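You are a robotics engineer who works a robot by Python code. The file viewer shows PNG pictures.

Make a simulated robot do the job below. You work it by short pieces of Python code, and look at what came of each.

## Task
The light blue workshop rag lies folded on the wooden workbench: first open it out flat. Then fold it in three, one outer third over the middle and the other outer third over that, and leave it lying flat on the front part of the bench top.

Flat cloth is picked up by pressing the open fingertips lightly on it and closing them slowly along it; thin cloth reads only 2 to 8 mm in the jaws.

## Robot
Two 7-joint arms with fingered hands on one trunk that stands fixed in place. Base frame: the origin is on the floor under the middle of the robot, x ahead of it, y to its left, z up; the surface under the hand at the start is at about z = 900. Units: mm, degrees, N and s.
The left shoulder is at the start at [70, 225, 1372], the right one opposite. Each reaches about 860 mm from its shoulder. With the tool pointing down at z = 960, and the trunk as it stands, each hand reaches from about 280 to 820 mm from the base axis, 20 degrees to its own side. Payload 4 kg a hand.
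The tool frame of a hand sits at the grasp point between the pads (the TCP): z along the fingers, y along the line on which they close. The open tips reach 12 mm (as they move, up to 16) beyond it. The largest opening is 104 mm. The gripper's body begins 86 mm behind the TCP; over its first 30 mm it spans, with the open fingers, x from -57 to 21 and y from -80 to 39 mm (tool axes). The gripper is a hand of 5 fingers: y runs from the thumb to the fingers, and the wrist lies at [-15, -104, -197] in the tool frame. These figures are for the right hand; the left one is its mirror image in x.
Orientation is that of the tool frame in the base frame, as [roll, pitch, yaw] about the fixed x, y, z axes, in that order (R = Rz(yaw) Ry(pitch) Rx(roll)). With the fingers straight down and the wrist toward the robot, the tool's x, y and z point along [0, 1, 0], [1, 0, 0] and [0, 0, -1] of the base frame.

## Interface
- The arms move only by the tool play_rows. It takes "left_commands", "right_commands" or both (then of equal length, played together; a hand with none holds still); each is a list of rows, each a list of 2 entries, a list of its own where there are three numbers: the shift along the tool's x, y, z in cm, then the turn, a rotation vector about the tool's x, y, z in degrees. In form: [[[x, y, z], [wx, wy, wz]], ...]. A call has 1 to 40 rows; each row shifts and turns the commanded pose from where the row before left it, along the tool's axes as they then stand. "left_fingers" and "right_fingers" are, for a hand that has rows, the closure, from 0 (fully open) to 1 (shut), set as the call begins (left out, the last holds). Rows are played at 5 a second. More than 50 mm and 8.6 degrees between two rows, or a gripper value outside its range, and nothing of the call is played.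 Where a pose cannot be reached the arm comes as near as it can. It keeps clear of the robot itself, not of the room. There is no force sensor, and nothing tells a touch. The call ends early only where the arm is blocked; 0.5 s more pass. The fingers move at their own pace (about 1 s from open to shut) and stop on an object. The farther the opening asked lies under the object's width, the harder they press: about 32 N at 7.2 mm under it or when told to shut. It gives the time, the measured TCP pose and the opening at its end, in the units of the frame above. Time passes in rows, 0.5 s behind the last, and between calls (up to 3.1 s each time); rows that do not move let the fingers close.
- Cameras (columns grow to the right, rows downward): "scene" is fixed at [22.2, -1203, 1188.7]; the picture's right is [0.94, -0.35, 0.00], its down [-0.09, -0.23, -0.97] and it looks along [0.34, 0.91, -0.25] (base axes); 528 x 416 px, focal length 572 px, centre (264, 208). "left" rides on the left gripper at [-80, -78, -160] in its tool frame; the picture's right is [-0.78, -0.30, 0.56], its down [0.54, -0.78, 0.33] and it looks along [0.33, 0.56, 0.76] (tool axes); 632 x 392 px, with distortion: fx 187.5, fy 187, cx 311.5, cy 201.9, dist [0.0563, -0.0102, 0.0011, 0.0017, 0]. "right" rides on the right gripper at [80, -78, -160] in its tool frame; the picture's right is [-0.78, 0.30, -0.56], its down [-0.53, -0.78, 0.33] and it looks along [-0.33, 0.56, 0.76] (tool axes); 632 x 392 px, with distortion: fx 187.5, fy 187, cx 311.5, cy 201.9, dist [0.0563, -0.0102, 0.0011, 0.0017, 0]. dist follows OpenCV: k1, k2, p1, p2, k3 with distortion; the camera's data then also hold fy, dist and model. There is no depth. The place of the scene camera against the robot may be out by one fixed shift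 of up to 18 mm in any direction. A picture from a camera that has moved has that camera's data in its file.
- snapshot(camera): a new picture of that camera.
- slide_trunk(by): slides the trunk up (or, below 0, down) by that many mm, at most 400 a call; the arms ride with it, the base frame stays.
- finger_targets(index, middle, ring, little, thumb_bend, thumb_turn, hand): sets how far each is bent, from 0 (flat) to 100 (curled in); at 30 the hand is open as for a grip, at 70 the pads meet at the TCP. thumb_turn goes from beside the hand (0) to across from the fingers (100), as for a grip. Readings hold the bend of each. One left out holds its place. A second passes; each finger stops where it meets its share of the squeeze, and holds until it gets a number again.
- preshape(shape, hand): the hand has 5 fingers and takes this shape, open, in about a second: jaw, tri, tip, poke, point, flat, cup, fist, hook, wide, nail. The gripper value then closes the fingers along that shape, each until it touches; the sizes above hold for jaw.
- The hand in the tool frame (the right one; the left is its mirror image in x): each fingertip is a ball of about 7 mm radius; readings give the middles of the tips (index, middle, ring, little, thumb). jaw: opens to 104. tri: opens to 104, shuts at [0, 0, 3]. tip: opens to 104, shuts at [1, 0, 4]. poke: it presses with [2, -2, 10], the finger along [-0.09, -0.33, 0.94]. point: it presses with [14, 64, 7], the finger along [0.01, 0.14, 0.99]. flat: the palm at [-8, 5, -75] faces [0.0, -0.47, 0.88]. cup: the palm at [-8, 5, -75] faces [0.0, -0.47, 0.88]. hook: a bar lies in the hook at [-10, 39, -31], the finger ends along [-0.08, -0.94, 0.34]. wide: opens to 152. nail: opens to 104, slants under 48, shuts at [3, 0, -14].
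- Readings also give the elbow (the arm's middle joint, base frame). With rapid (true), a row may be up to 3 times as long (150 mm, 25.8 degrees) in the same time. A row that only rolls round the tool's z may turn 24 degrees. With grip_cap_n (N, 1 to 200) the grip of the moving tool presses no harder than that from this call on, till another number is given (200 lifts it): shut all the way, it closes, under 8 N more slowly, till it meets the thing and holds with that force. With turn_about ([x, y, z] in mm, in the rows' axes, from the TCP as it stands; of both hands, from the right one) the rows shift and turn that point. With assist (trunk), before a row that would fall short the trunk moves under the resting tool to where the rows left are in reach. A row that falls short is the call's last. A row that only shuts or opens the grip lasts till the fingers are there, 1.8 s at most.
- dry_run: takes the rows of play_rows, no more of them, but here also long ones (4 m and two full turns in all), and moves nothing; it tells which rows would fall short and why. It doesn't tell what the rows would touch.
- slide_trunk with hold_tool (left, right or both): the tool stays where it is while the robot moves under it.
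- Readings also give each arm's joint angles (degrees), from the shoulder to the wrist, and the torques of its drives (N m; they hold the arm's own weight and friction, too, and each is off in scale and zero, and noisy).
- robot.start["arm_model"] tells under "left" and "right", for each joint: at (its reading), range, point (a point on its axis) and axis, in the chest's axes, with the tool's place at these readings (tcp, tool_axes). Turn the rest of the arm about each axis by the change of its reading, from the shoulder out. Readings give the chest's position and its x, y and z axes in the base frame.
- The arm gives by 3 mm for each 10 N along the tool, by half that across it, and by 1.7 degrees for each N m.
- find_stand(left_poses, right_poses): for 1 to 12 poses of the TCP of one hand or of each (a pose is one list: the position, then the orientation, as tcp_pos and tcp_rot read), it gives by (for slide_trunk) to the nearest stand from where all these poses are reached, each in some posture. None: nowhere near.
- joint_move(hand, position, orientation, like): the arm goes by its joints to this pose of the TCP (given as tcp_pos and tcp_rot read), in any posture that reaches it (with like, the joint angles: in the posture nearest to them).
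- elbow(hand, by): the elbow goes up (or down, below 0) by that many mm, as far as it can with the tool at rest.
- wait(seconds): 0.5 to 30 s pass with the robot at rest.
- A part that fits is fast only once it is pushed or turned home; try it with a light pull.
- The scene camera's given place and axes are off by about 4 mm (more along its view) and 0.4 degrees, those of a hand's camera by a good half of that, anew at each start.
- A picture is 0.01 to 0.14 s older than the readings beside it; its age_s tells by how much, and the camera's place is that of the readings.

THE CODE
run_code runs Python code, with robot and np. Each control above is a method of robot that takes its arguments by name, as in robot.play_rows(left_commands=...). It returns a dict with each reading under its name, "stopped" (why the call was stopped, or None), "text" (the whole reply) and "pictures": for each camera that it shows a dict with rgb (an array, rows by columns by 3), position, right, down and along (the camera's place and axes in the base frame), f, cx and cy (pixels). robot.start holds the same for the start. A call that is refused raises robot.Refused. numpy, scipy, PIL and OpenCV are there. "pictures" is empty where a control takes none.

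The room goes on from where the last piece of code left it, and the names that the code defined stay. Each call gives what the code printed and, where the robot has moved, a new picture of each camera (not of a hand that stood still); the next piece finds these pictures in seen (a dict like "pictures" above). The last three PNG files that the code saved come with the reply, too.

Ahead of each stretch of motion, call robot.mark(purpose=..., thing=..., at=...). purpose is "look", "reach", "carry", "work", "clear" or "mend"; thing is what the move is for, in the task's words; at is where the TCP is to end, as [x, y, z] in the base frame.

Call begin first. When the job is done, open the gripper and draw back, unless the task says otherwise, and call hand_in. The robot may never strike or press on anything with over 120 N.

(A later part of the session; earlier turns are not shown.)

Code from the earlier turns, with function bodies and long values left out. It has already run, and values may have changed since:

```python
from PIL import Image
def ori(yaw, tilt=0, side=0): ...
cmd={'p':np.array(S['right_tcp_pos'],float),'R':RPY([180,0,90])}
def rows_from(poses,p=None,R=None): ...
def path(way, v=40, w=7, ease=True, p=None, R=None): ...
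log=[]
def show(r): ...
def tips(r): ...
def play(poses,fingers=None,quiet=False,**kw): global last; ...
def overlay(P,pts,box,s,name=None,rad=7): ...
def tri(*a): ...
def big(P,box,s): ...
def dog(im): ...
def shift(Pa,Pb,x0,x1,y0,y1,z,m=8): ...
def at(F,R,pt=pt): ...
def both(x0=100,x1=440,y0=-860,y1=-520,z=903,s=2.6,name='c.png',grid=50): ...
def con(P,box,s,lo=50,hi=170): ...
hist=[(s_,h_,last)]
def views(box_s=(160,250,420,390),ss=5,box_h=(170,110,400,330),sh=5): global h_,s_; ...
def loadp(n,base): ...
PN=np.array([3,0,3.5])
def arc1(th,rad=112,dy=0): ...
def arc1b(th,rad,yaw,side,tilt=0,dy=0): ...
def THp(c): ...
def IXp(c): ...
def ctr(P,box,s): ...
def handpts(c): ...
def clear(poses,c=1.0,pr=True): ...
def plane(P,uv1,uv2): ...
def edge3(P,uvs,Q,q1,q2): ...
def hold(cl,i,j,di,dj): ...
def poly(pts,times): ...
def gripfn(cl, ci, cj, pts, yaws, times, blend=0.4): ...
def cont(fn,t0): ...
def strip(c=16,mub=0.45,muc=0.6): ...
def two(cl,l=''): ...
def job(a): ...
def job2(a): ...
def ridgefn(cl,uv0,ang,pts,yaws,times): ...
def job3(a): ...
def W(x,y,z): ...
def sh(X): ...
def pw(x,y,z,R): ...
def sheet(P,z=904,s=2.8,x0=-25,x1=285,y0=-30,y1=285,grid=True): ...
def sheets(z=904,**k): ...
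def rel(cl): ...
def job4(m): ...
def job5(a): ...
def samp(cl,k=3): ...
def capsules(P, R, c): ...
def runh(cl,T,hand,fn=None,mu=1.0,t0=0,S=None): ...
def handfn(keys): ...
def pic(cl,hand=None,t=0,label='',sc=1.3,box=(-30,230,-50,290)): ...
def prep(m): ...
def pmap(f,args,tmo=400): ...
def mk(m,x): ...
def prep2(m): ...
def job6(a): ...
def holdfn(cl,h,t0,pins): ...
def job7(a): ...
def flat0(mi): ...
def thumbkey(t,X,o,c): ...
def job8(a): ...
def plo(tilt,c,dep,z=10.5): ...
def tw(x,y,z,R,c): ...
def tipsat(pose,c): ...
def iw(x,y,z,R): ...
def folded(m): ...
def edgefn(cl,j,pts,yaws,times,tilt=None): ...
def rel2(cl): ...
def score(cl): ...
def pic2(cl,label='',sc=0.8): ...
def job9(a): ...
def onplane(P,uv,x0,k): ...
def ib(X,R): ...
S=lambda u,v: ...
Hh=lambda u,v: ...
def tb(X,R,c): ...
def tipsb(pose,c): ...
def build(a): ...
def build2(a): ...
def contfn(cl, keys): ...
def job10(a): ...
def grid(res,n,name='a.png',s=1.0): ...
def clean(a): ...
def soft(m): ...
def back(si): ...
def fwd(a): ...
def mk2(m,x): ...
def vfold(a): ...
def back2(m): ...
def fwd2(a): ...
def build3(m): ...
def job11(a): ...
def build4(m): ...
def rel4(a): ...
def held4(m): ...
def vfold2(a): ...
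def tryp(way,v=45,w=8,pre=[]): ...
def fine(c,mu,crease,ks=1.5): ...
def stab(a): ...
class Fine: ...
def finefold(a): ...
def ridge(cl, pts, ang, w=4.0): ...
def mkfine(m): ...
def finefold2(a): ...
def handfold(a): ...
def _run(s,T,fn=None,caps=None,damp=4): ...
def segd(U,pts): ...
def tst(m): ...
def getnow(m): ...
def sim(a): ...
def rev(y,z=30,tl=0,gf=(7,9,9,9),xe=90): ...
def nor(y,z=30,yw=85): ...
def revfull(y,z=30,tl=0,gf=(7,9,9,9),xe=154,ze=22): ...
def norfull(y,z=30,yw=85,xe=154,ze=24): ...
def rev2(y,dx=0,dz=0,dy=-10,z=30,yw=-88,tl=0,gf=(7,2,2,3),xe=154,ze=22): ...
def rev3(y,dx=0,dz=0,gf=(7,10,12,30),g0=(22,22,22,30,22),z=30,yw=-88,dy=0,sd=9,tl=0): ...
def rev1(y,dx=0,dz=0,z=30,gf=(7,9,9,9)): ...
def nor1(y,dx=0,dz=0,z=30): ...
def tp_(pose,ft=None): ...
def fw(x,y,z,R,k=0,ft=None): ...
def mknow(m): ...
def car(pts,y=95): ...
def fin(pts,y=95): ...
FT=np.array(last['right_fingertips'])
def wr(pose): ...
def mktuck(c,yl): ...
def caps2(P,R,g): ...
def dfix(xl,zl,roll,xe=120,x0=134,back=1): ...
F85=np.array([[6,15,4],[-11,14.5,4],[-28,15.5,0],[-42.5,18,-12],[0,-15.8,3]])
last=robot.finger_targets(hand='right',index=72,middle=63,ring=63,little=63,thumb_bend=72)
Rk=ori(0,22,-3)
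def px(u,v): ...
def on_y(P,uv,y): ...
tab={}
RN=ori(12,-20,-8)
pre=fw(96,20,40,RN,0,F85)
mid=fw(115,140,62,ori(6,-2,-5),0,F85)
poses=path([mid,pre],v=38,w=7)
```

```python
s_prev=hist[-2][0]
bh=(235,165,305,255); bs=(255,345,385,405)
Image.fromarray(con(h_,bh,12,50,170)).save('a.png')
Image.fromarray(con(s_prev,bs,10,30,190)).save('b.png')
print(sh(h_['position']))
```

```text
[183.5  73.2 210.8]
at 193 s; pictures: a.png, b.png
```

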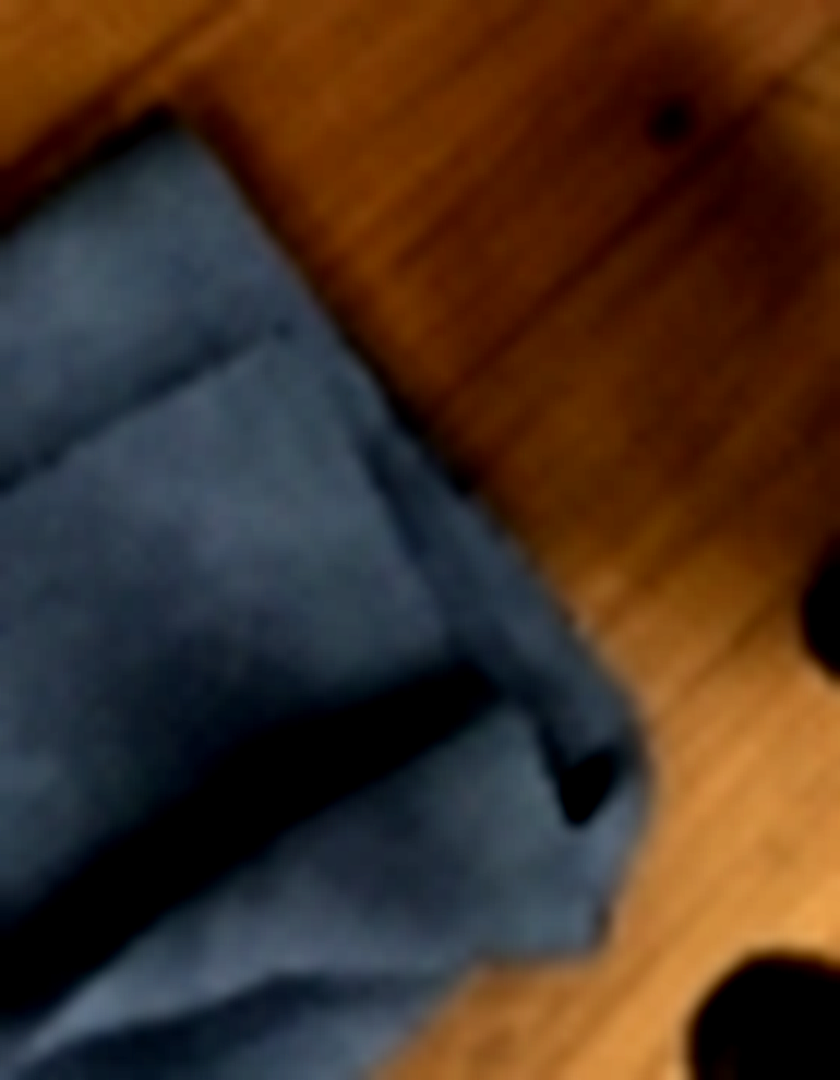

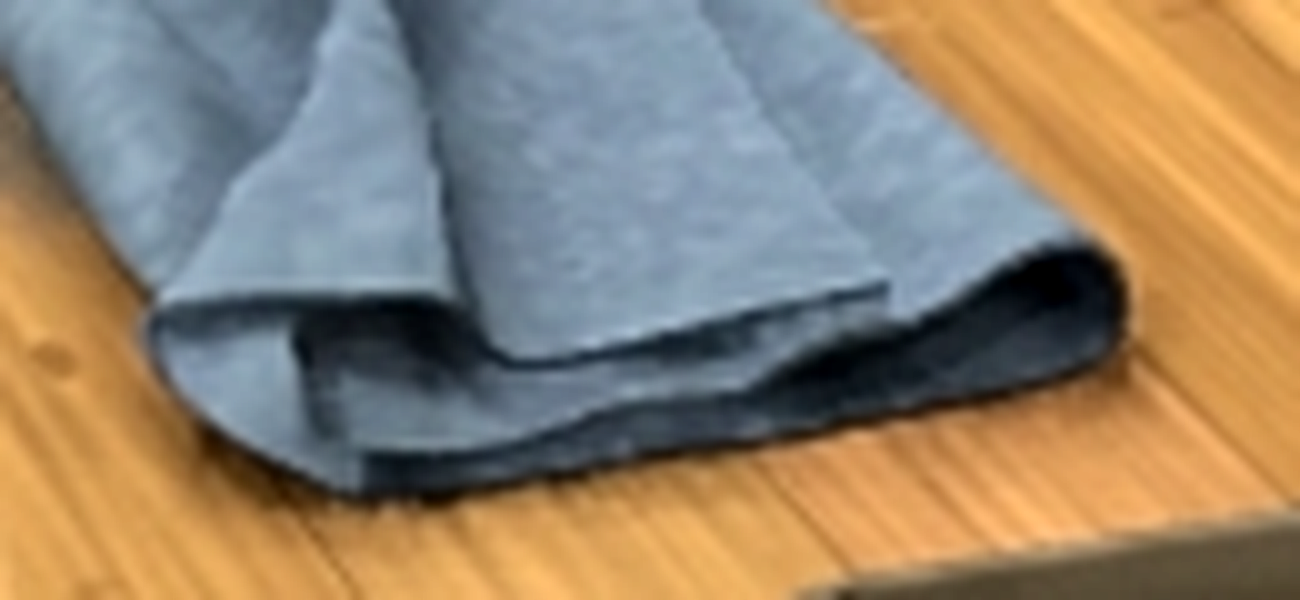

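```python
ph=lambda u,v:(bh[0]+u/12-.5,bh[1]+v/12-.5); ps=lambda u,v:(bs[0]+u/10-.5,bs[1]+v/10-.5)
for k,(a,b) in {'C':((288,335),(885,283)),'top r':((518,708),(455,295)),'wall bot':((452,640),(510,358)),'apex':((600,945),(148,318)),'A':((615,745),(362,452)),'f1':((170,115),(1120,285)),'top m':((570,825),(300,295))}.items():
    X,e=tri((h_,ph(*a)),(s_prev,ps(*b))); print(k,sh(X),e)
print(np.round([sh(t) for t in tips(last)],1))
overlay(h_,tips(last),(270,180,360,290),9,'a.png');overlay(s_,tips(last),(240,320,340,400),10,'b.png');
```

```text
C [146.3  32.2   9.9] [0.1, 0.1]
top r [107.6  41.2  12.7] [0.1, 0.1]
wall bot [113.6  40.4   5.3] [0.7, 0.7]
apex [83.1 51.4 10.2] [0.5, 0.5]
A [94.7 35.2  4. ] [1.0, 1.0]
f1 [166.8  25.9   8.4] [0.0, 0.0]
top m [95.2 45.8 12.8] [0.5, 0.5]
[[96.  16.3 38.3]
 [79.9 12.6 41.9]
 [63.9  7.6 45.3]
 [52.5 -2.1 59.8]
 [84.6 49.3 52.3]]
at 193 s; pictures: a.png, b.png
```

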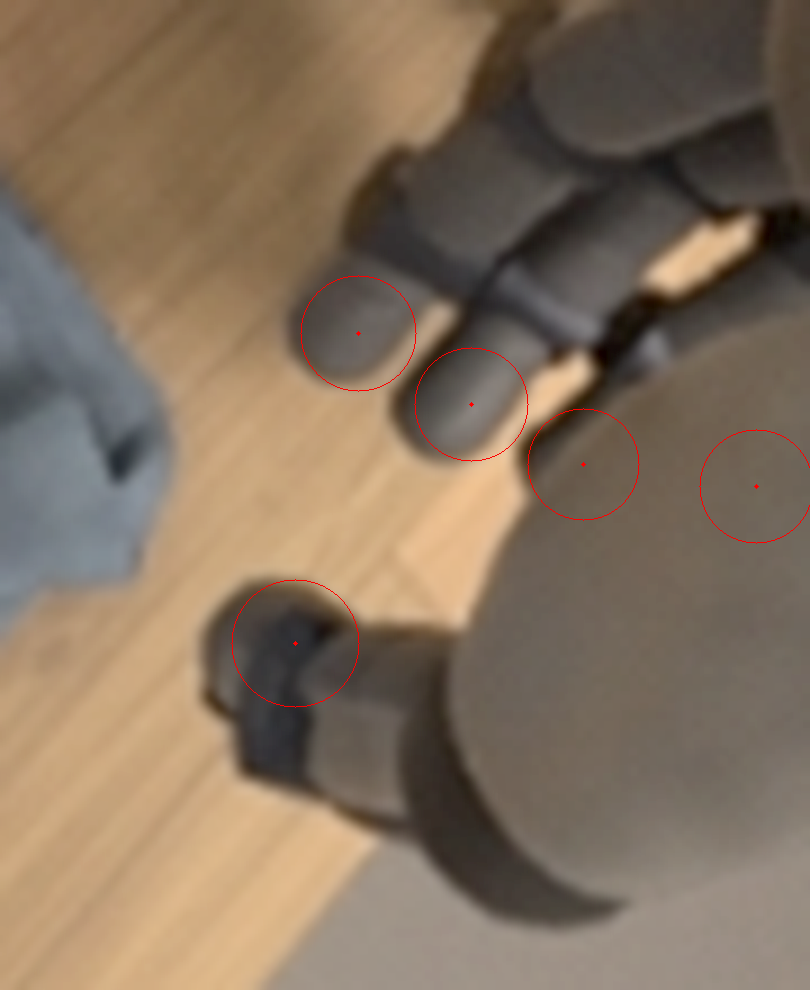

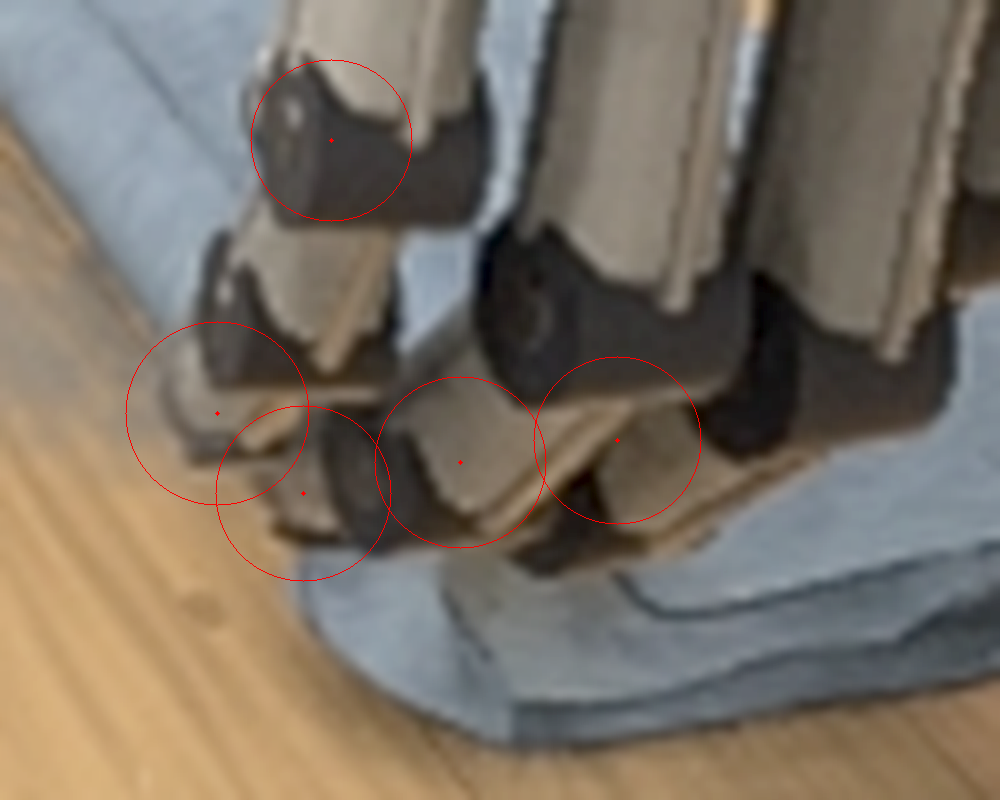

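```python
bh=(170,200,300,310); bs=(255,315,335,390)
Image.fromarray(con(h_,bh,9,50,170)).save('a.png')
Image.fromarray(con(s_prev,bs,13,50,180)).save('b.png')
```

```text
at 193 s; pictures: a.png, b.png
```

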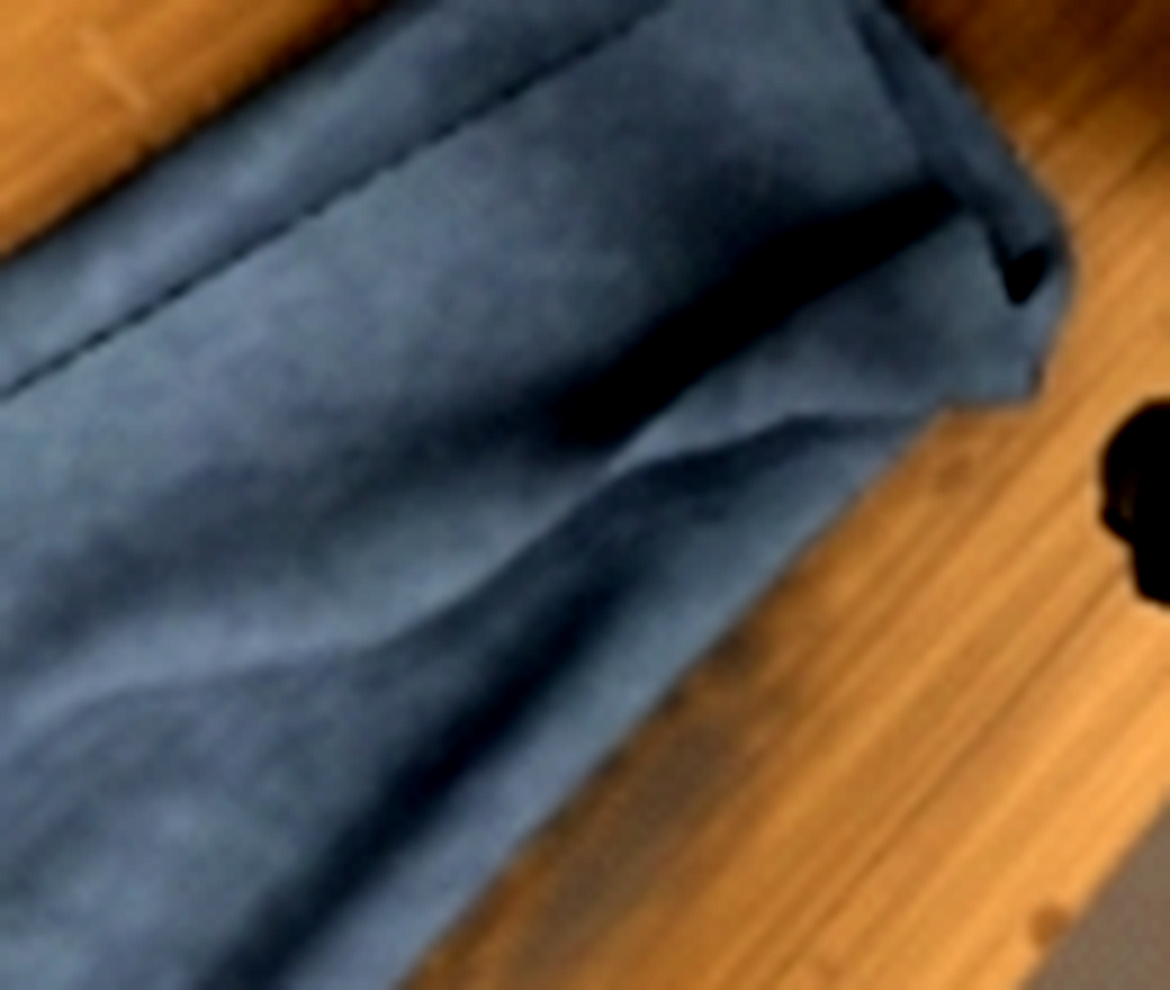

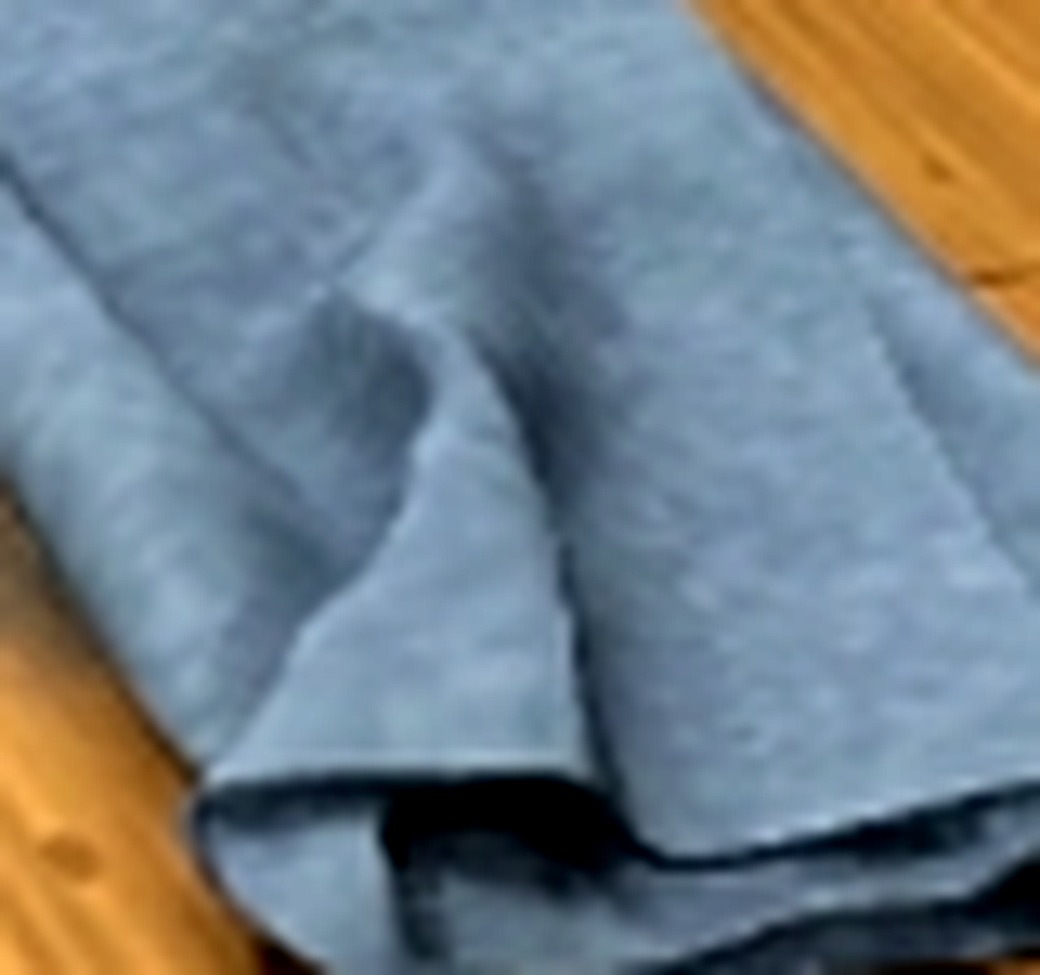

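```python
ph=lambda u,v:(bh[0]+u/9-.5,bh[1]+v/9-.5); ps=lambda u,v:(bs[0]+u/13-.5,bs[1]+v/13-.5)
for k,(a,b) in {'vertex':((615,468),(440,370)),'vertex2':((615,468),(430,330)),'kink':((385,640),(335,290)),'end':((30,710),(450,150)),'left kink':((795,415),(365,570)),'left kink2':((930,408),(300,635))}.items():
    X,e=tri((h_,ph(*a)),(s_prev,ps(*b))); print(k,sh(X),e)
# check against marks on the bench
for k,(a,b) in {'knot':((950,470),(68,855))}.items():
    X,e=tri((h_,ph(*a)),(s_prev,ps(*b))); print(k,sh(X),e)
```

```text
vertex [119.3  88.6  17.4] [0.6, 0.6]
vertex2 [119.4  88.8  20.1] [1.5, 1.5]
kink [122.5 115.   10.9] [0.3, 0.3]
end [142.4 136.4   9.5] [0.2, 0.2]
left kink [106.   72.6  12. ] [0.7, 0.7]
left kink2 [95.3 61.6 15.1] [0.2, 0.2]
knot [79.7 64.9 -0.5] [0.7, 0.7]
at 193 s; pictures: none, as the robot has not moved
```

```python
RN=ori(2,-20,-8)
F83=np.array([[6,16.5,3.6],[-11,16.8,3.8],[-27.3,16.8,0.1],[-42.5,19.5,-12],[0,-17,3]])
way=[fw(97,25,22,ori(6,-20,-8),0,F83),fw(98.5,32,11.5,RN,0,F83),fw(99,36,9.6,RN,0,F83)]
poses=path(way,v=9,w=4)
poses+= [fw(99.3,38,9.3,RN,0,F83),fw(99.6,40,9.3,RN,0,F83),fw(100,42,9.3,RN,0,F83)]
print(len(poses),max(wr(p) for p in poses)); clear(poses,0.83)
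for p in poses: print(tp_(p,F83)[[0,1,4]].tolist())
print('every row is in reach' in robot.dry_run(right_commands=rows_from(poses))['text'])
r=play(poses,fingers=0.83)
print(np.round([sh(t) for t in tips(r)],1))
views((230,300,390,416),7,(240,170,350,290),9)
```

```text
9 595.6485490245257
{'tray': (22, (-11, 42.34, -29))}
[[96.3, 19.4, 36.3], [79.8, 15.8, 38.3], [85.8, 49.1, 49.1]]
[[96.5, 21.5, 29.9], [79.9, 18.6, 31.8], [87.1, 51.6, 42.7]]
[[96.9, 24.6, 22.8], [80.2, 22.4, 24.7], [88.9, 55.1, 35.6]]
[[97.9, 28.4, 15.7], [81.0, 26.9, 17.7], [91.1, 59.2, 28.5]]
[[98.6, 32.6, 11.1], [81.7, 31.7, 13.0], [92.9, 63.7, 23.9]]
[[99.0, 36.0, 9.6], [82.1, 35.0, 11.5], [93.3, 67.0, 22.4]]
[[99.3, 38.0, 9.3], [82.4, 37.0, 11.2], [93.6, 69.0, 22.1]]
[[99.6, 40.0, 9.3], [82.7, 39.0, 11.2], [93.9, 71.0, 22.1]]
[[100.0, 42.0, 9.3], [83.1, 41.0, 11.2], [94.3, 73.0, 22.1]]
True
t 195.4 stopped None tcp [189.3, -777.6, 921.5] [-159.7, 7.6, 5.0] w 18.8 cmd [ 189.4 -778.9  921.1]
  joints [-21.4, 55.1, 38.4, 55.3, 40.3, -72.4, 37.5] elbow [17.5, -502.6, 1200.9] chest [0.9, -0.9, 1372.4]
  torq [0.49, 17.78, 5.13, 3.68, -0.37, 0.08, -0.15] bend [63.0, 63.0, 63.0, 63.0, 63.0, 100.0]
  tips(base) [[195.0, -790.6, 911.0], [178.8, -792.3, 913.6], [162.8, -795.2, 919.0], [149.3, -802.4, 932.1], [188.6, -760.5, 924.9]]
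[[99.8 44.1  9. ]
 [83.5 43.  11.6]
 [67.4 40.8 17. ]
 [53.7 34.1 30.1]
 [94.5 74.4 22.9]]
at 195 s; pictures: scene, right, a.png, b.png
```

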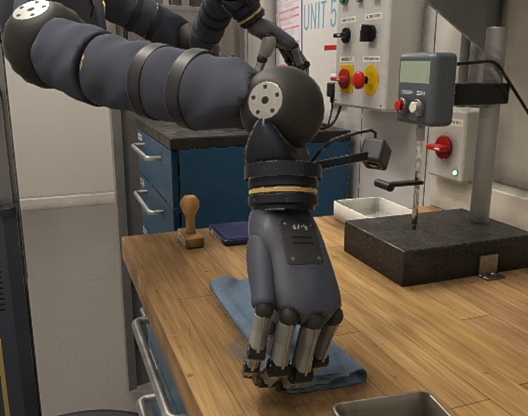

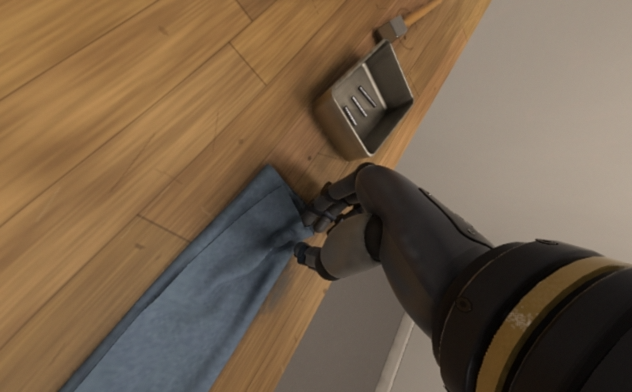

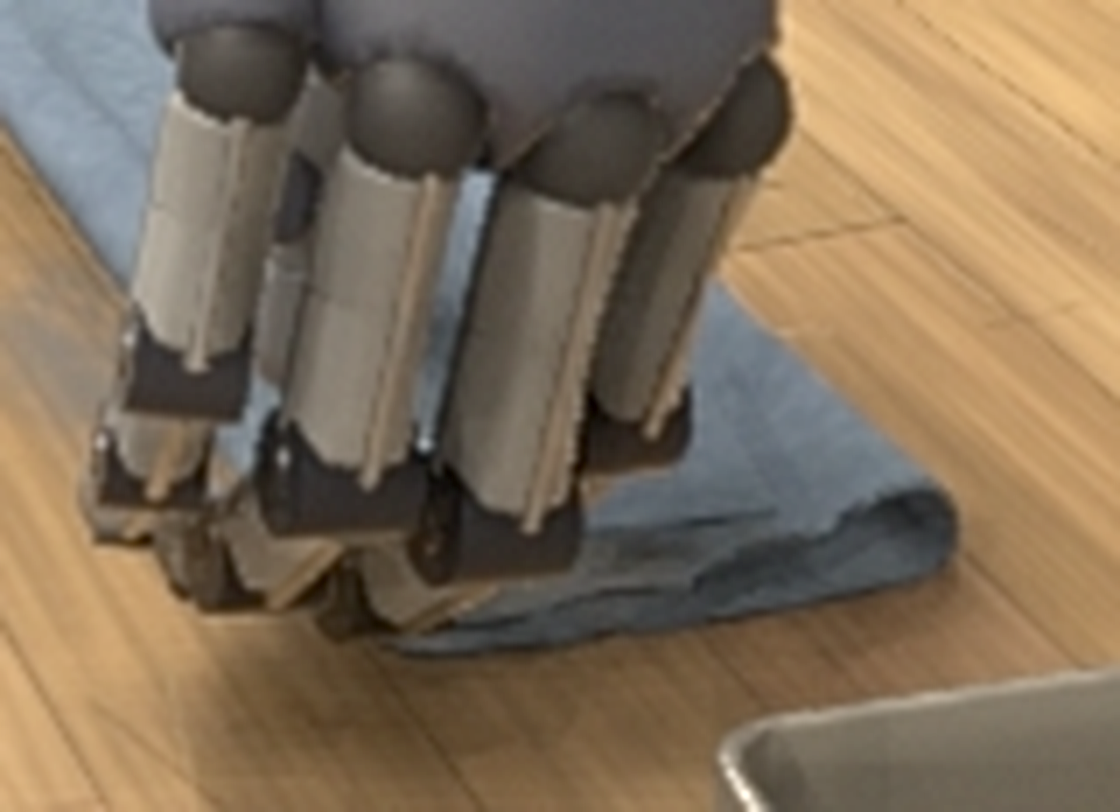

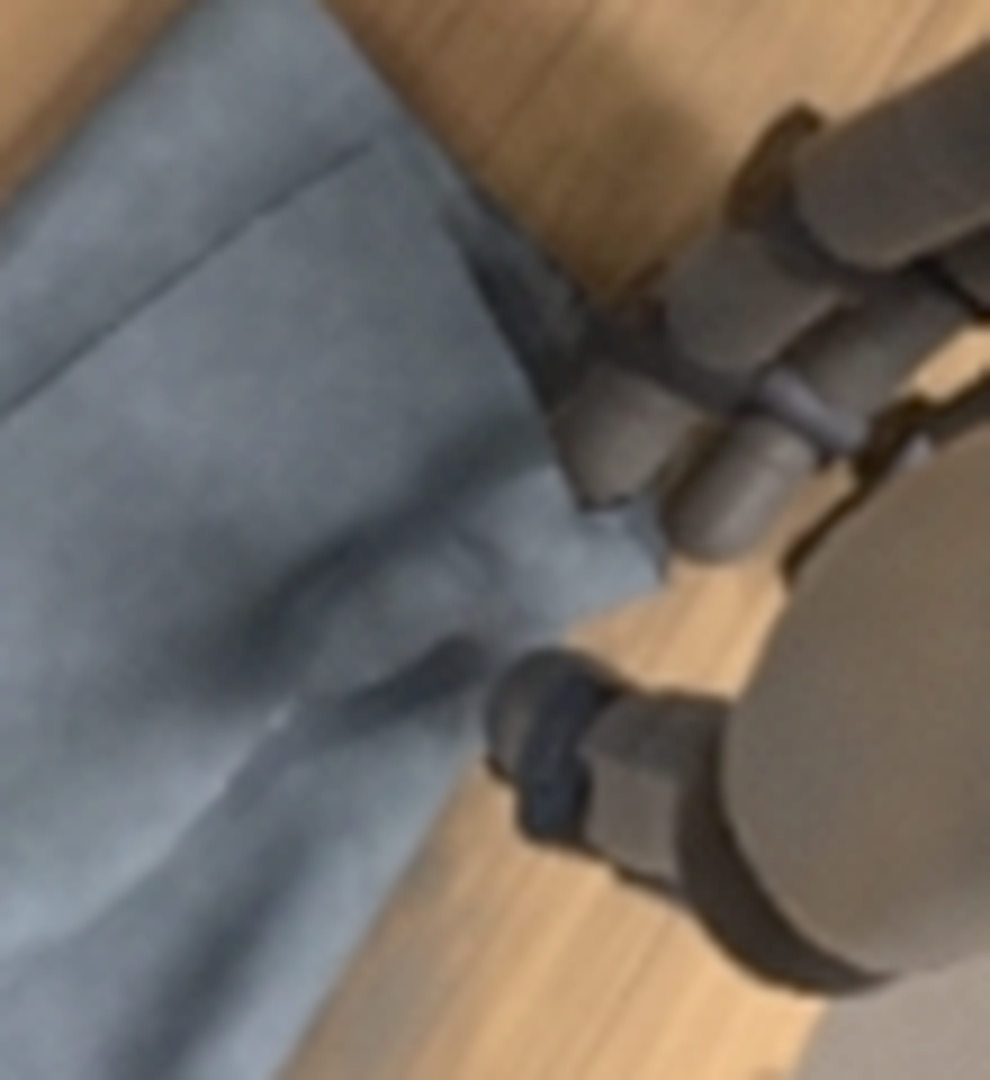

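```python
r=robot.finger_targets(index=63,middle=62,ring=62,little=62,thumb_bend=71,thumb_turn=100,hand='right'); last=r; log.append(r); show(r)
print(np.round([sh(t) for t in tips(r)],1))
views((230,300,390,416),7,(240,170,350,290),9)
```

```text
t 196.3 stopped None tcp [190.7, -778.5, 920.4] [-159.7, 7.6, 5.0] w 8.3 cmd [ 189.4 -778.9  921.1]
  joints [-21.3, 55.2, 38.3, 55.0, 40.3, -72.3, 37.4] elbow [18.7, -501.6, 1200.9] chest [0.9, -1.0, 1372.4]
  torq [1.01, 18.52, 4.93, 3.57, -0.26, 0.15, -0.18] bend [63.0, 62.0, 62.0, 62.0, 68.0, 100.0]
  tips(base) [[196.4, -791.5, 909.9], [179.5, -795.4, 912.3], [163.3, -797.6, 916.4], [150.4, -804.9, 931.7], [189.9, -772.4, 920.7]]
[[101.1  43.2   7.9]
 [ 84.1  39.9  10.3]
 [ 67.8  38.3  14.4]
 [ 54.6  31.6  29.7]
 [ 95.4  62.5  18.7]]
at 196 s; pictures: scene, right, a.png, b.png
```

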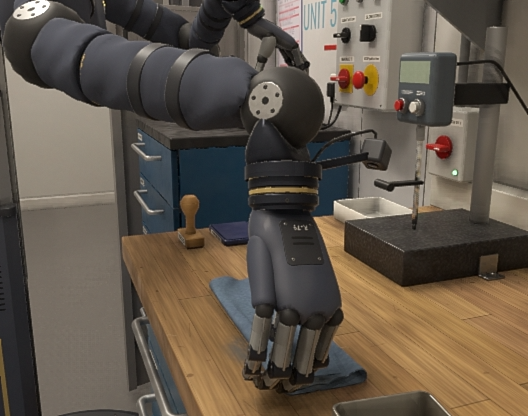

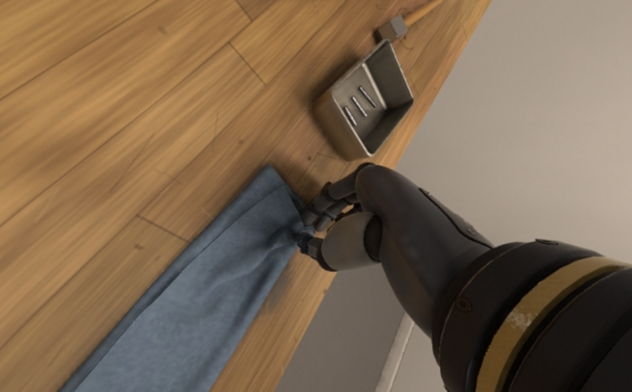

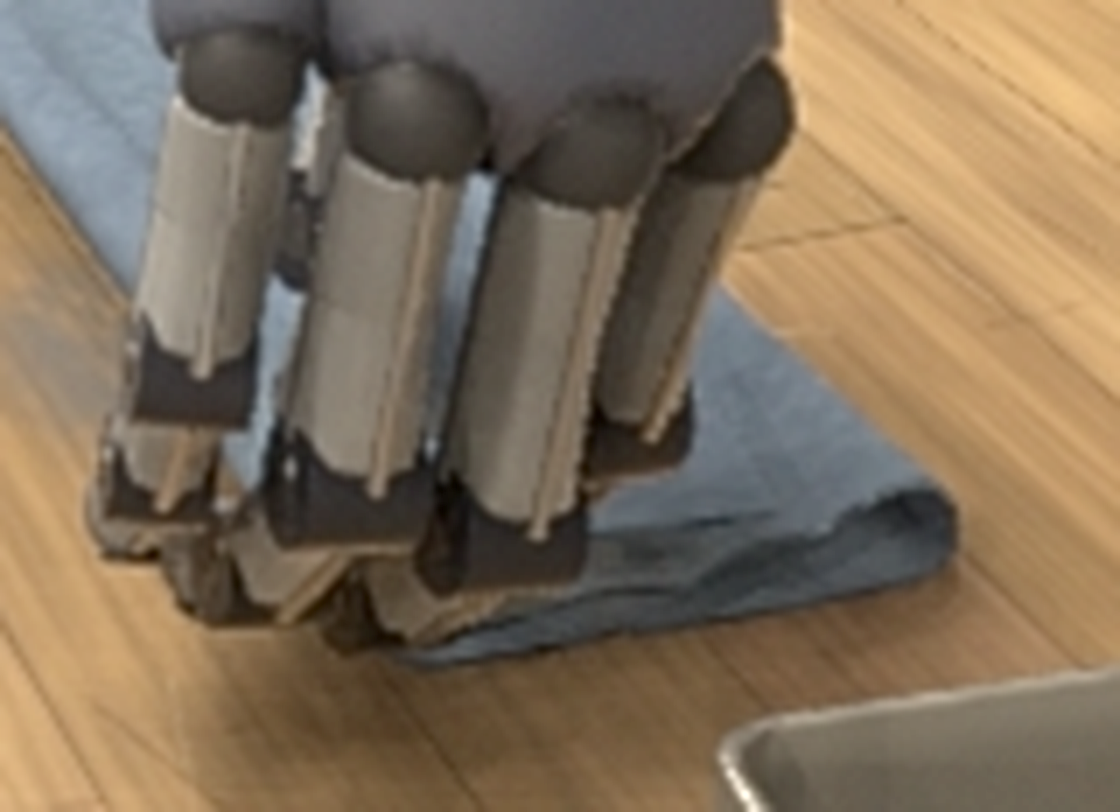

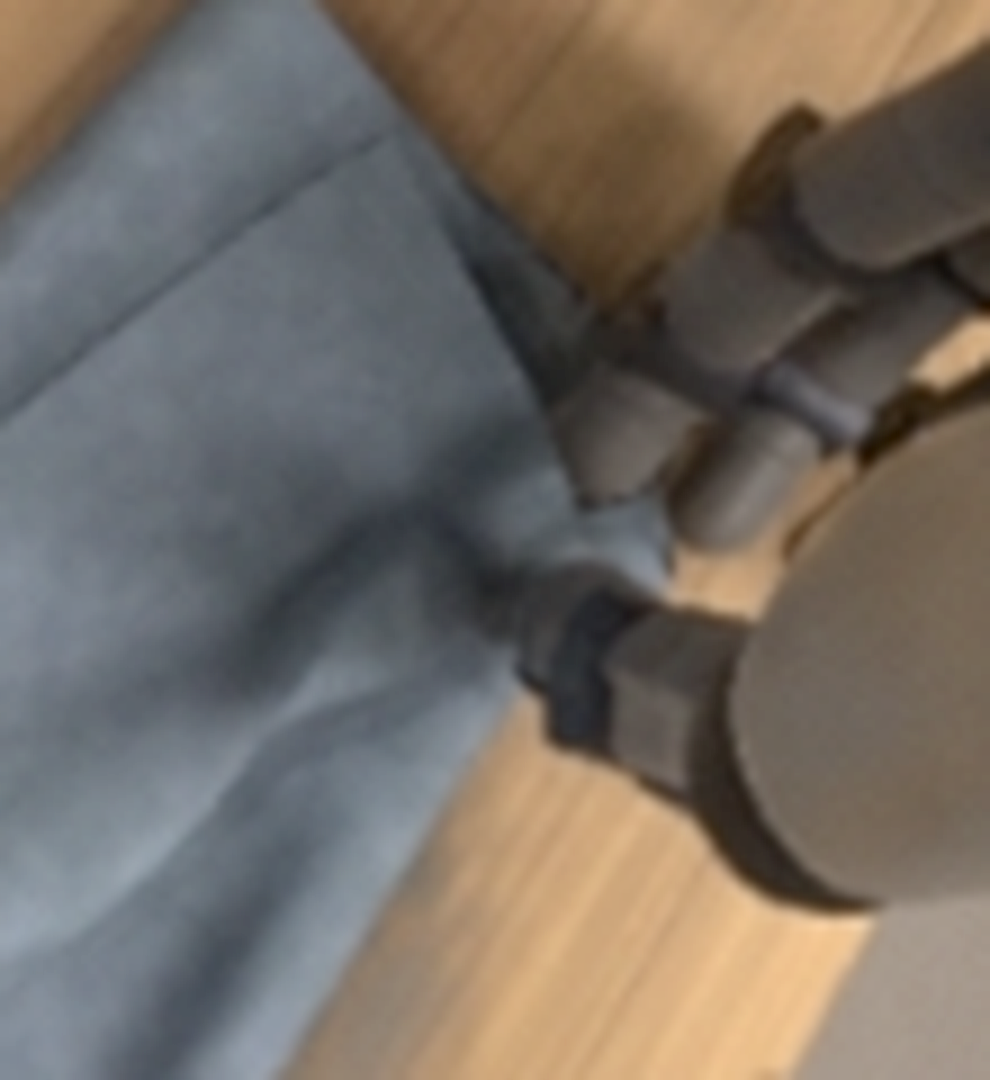

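```python
r=robot.finger_targets(index=72,middle=62,ring=62,little=62,thumb_bend=72,thumb_turn=100,hand='right'); last=r; log.append(r); show(r)
print(np.round([sh(t) for t in tips(r)],1), r['right_fingertips'])
views((230,300,390,416),7,(240,170,350,290),9)
```

```text
t 197.6 stopped None tcp [190.6, -778.4, 920.4] [-159.7, 7.6, 5.0] w 0.0 cmd [ 189.4 -778.9  921.1]
  joints [-21.3, 55.2, 38.3, 55.0, 40.3, -72.3, 37.4] elbow [18.7, -501.6, 1200.9] chest [0.9, -1.0, 1372.4]
  torq [1.03, 18.04, 4.93, 3.54, -0.27, 0.18, -0.18] bend [71.0, 62.0, 62.0, 62.0, 73.0, 100.0]
  tips(base) [[195.8, -783.9, 914.1], [179.4, -795.3, 912.3], [163.2, -797.5, 916.4], [150.3, -804.8, 931.7], [190.2, -772.3, 920.4]]
[[100.8  50.8  12.1]
 [ 84.   40.   10.3]
 [ 67.7  38.4  14.4]
 [ 54.5  31.7  29.7]
 [ 95.6  62.5  18.4]] [[5.5, 7.5, 3.2], [-11.4, 18.2, 3.6], [-28.2, 18.3, 1.5], [-43.6, 19.4, -13.1], [0.1, -5.7, 2.1]]
at 198 s; pictures: scene, right, a.png, b.png
```

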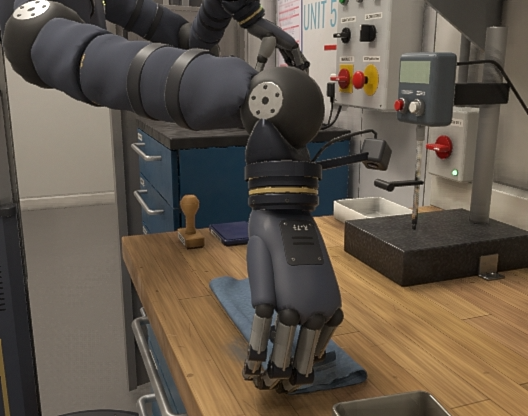

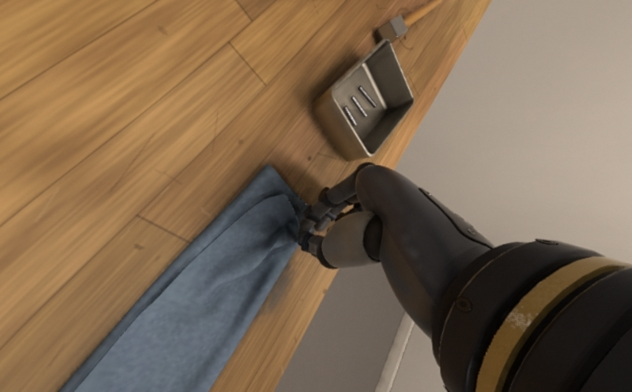

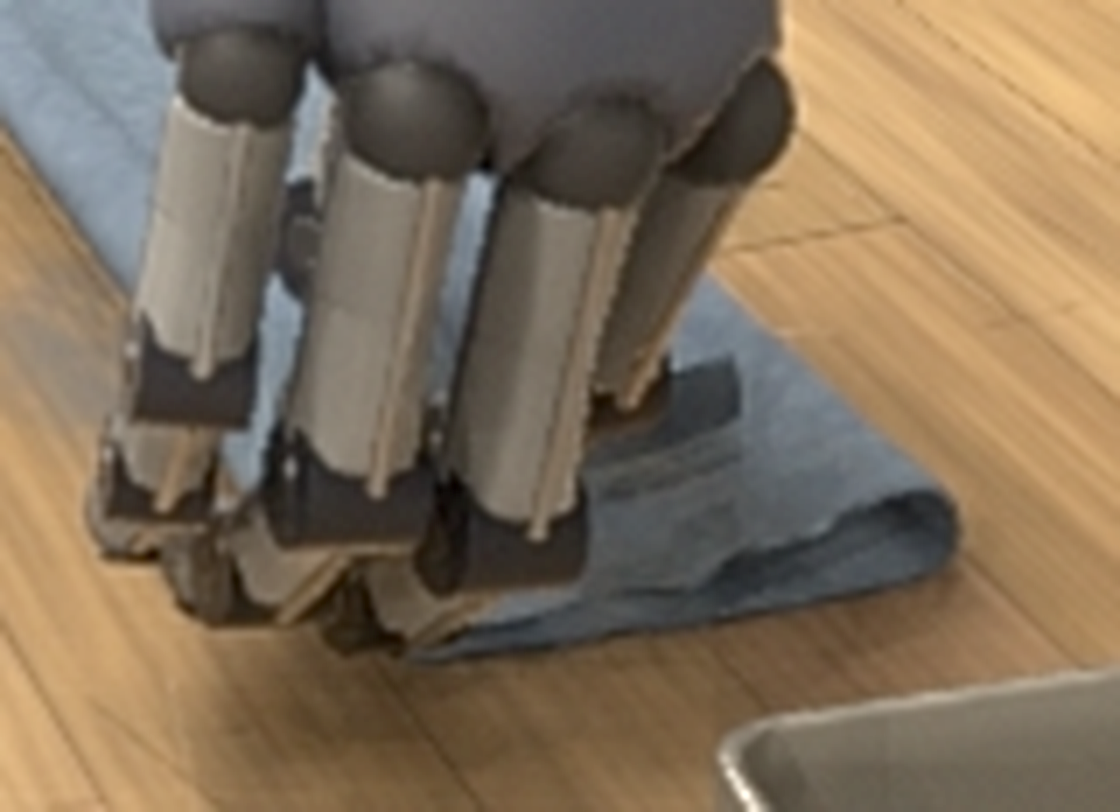

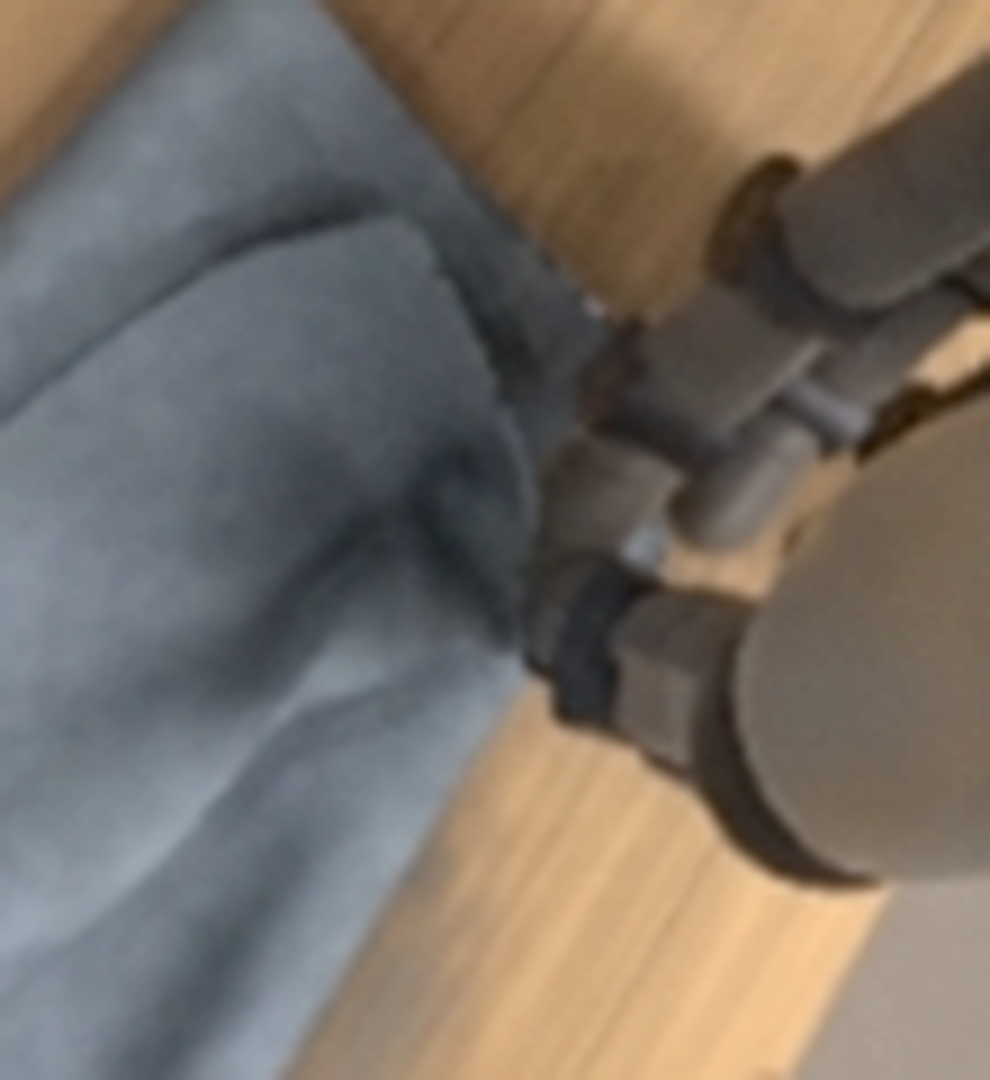

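```python
pin=sh(cmd['p']+cmd['R'].apply(PN)); print(pin)
poses=path([pw(101,52,20,RN),pw(111,44,20,RN)],v=4,w=4)
print(len(poses),max(wr(p) for p in poses)); clear(poses,0.83)
print('every row is in reach' in robot.dry_run(right_commands=rows_from(poses))['text'])
robot.mark(purpose='mend',thing='light blue workshop rag, ridge pulled out',at=poses[-1][0].round().tolist())
r=play(poses)
print(np.round([sh(t) for t in tips(r)],1))
views((230,280,410,416),7,(210,160,350,310),7)
sheets(910)
```

```text
[97.1 57.3 15.4]
7 599.5447674482168
{'tray': (25, (-28, 42.34, -33))}
True
t 199.4 stopped None tcp [203.5, -791.7, 925.7] [-159.7, 7.6, 5.0] w 0.0 cmd [ 203.8 -791.7  925.6]
  joints [-15.1, 57.7, 34.1, 48.9, 40.3, -71.4, 35.5] elbow [40.2, -509.8, 1208.0] chest [1.0, -0.9, 1372.4]
  torq [2.04, 19.57, 4.43, 3.58, -0.25, 0.23, -0.2] bend [71.0, 62.0, 62.0, 62.0, 72.0, 100.0]
  tips(base) [[209.0, -795.0, 920.4], [192.3, -808.6, 917.6], [176.1, -810.8, 921.7], [163.2, -818.1, 937.0], [202.5, -785.7, 926.0]]
[[113.6  39.2  18.4]
 [ 96.4  26.3  15.6]
 [ 80.1  24.6  19.7]
 [ 66.9  17.9  35. ]
 [107.5  48.7  24. ]]
at 199 s; pictures: scene, right, a.png, b.png, c.png
```

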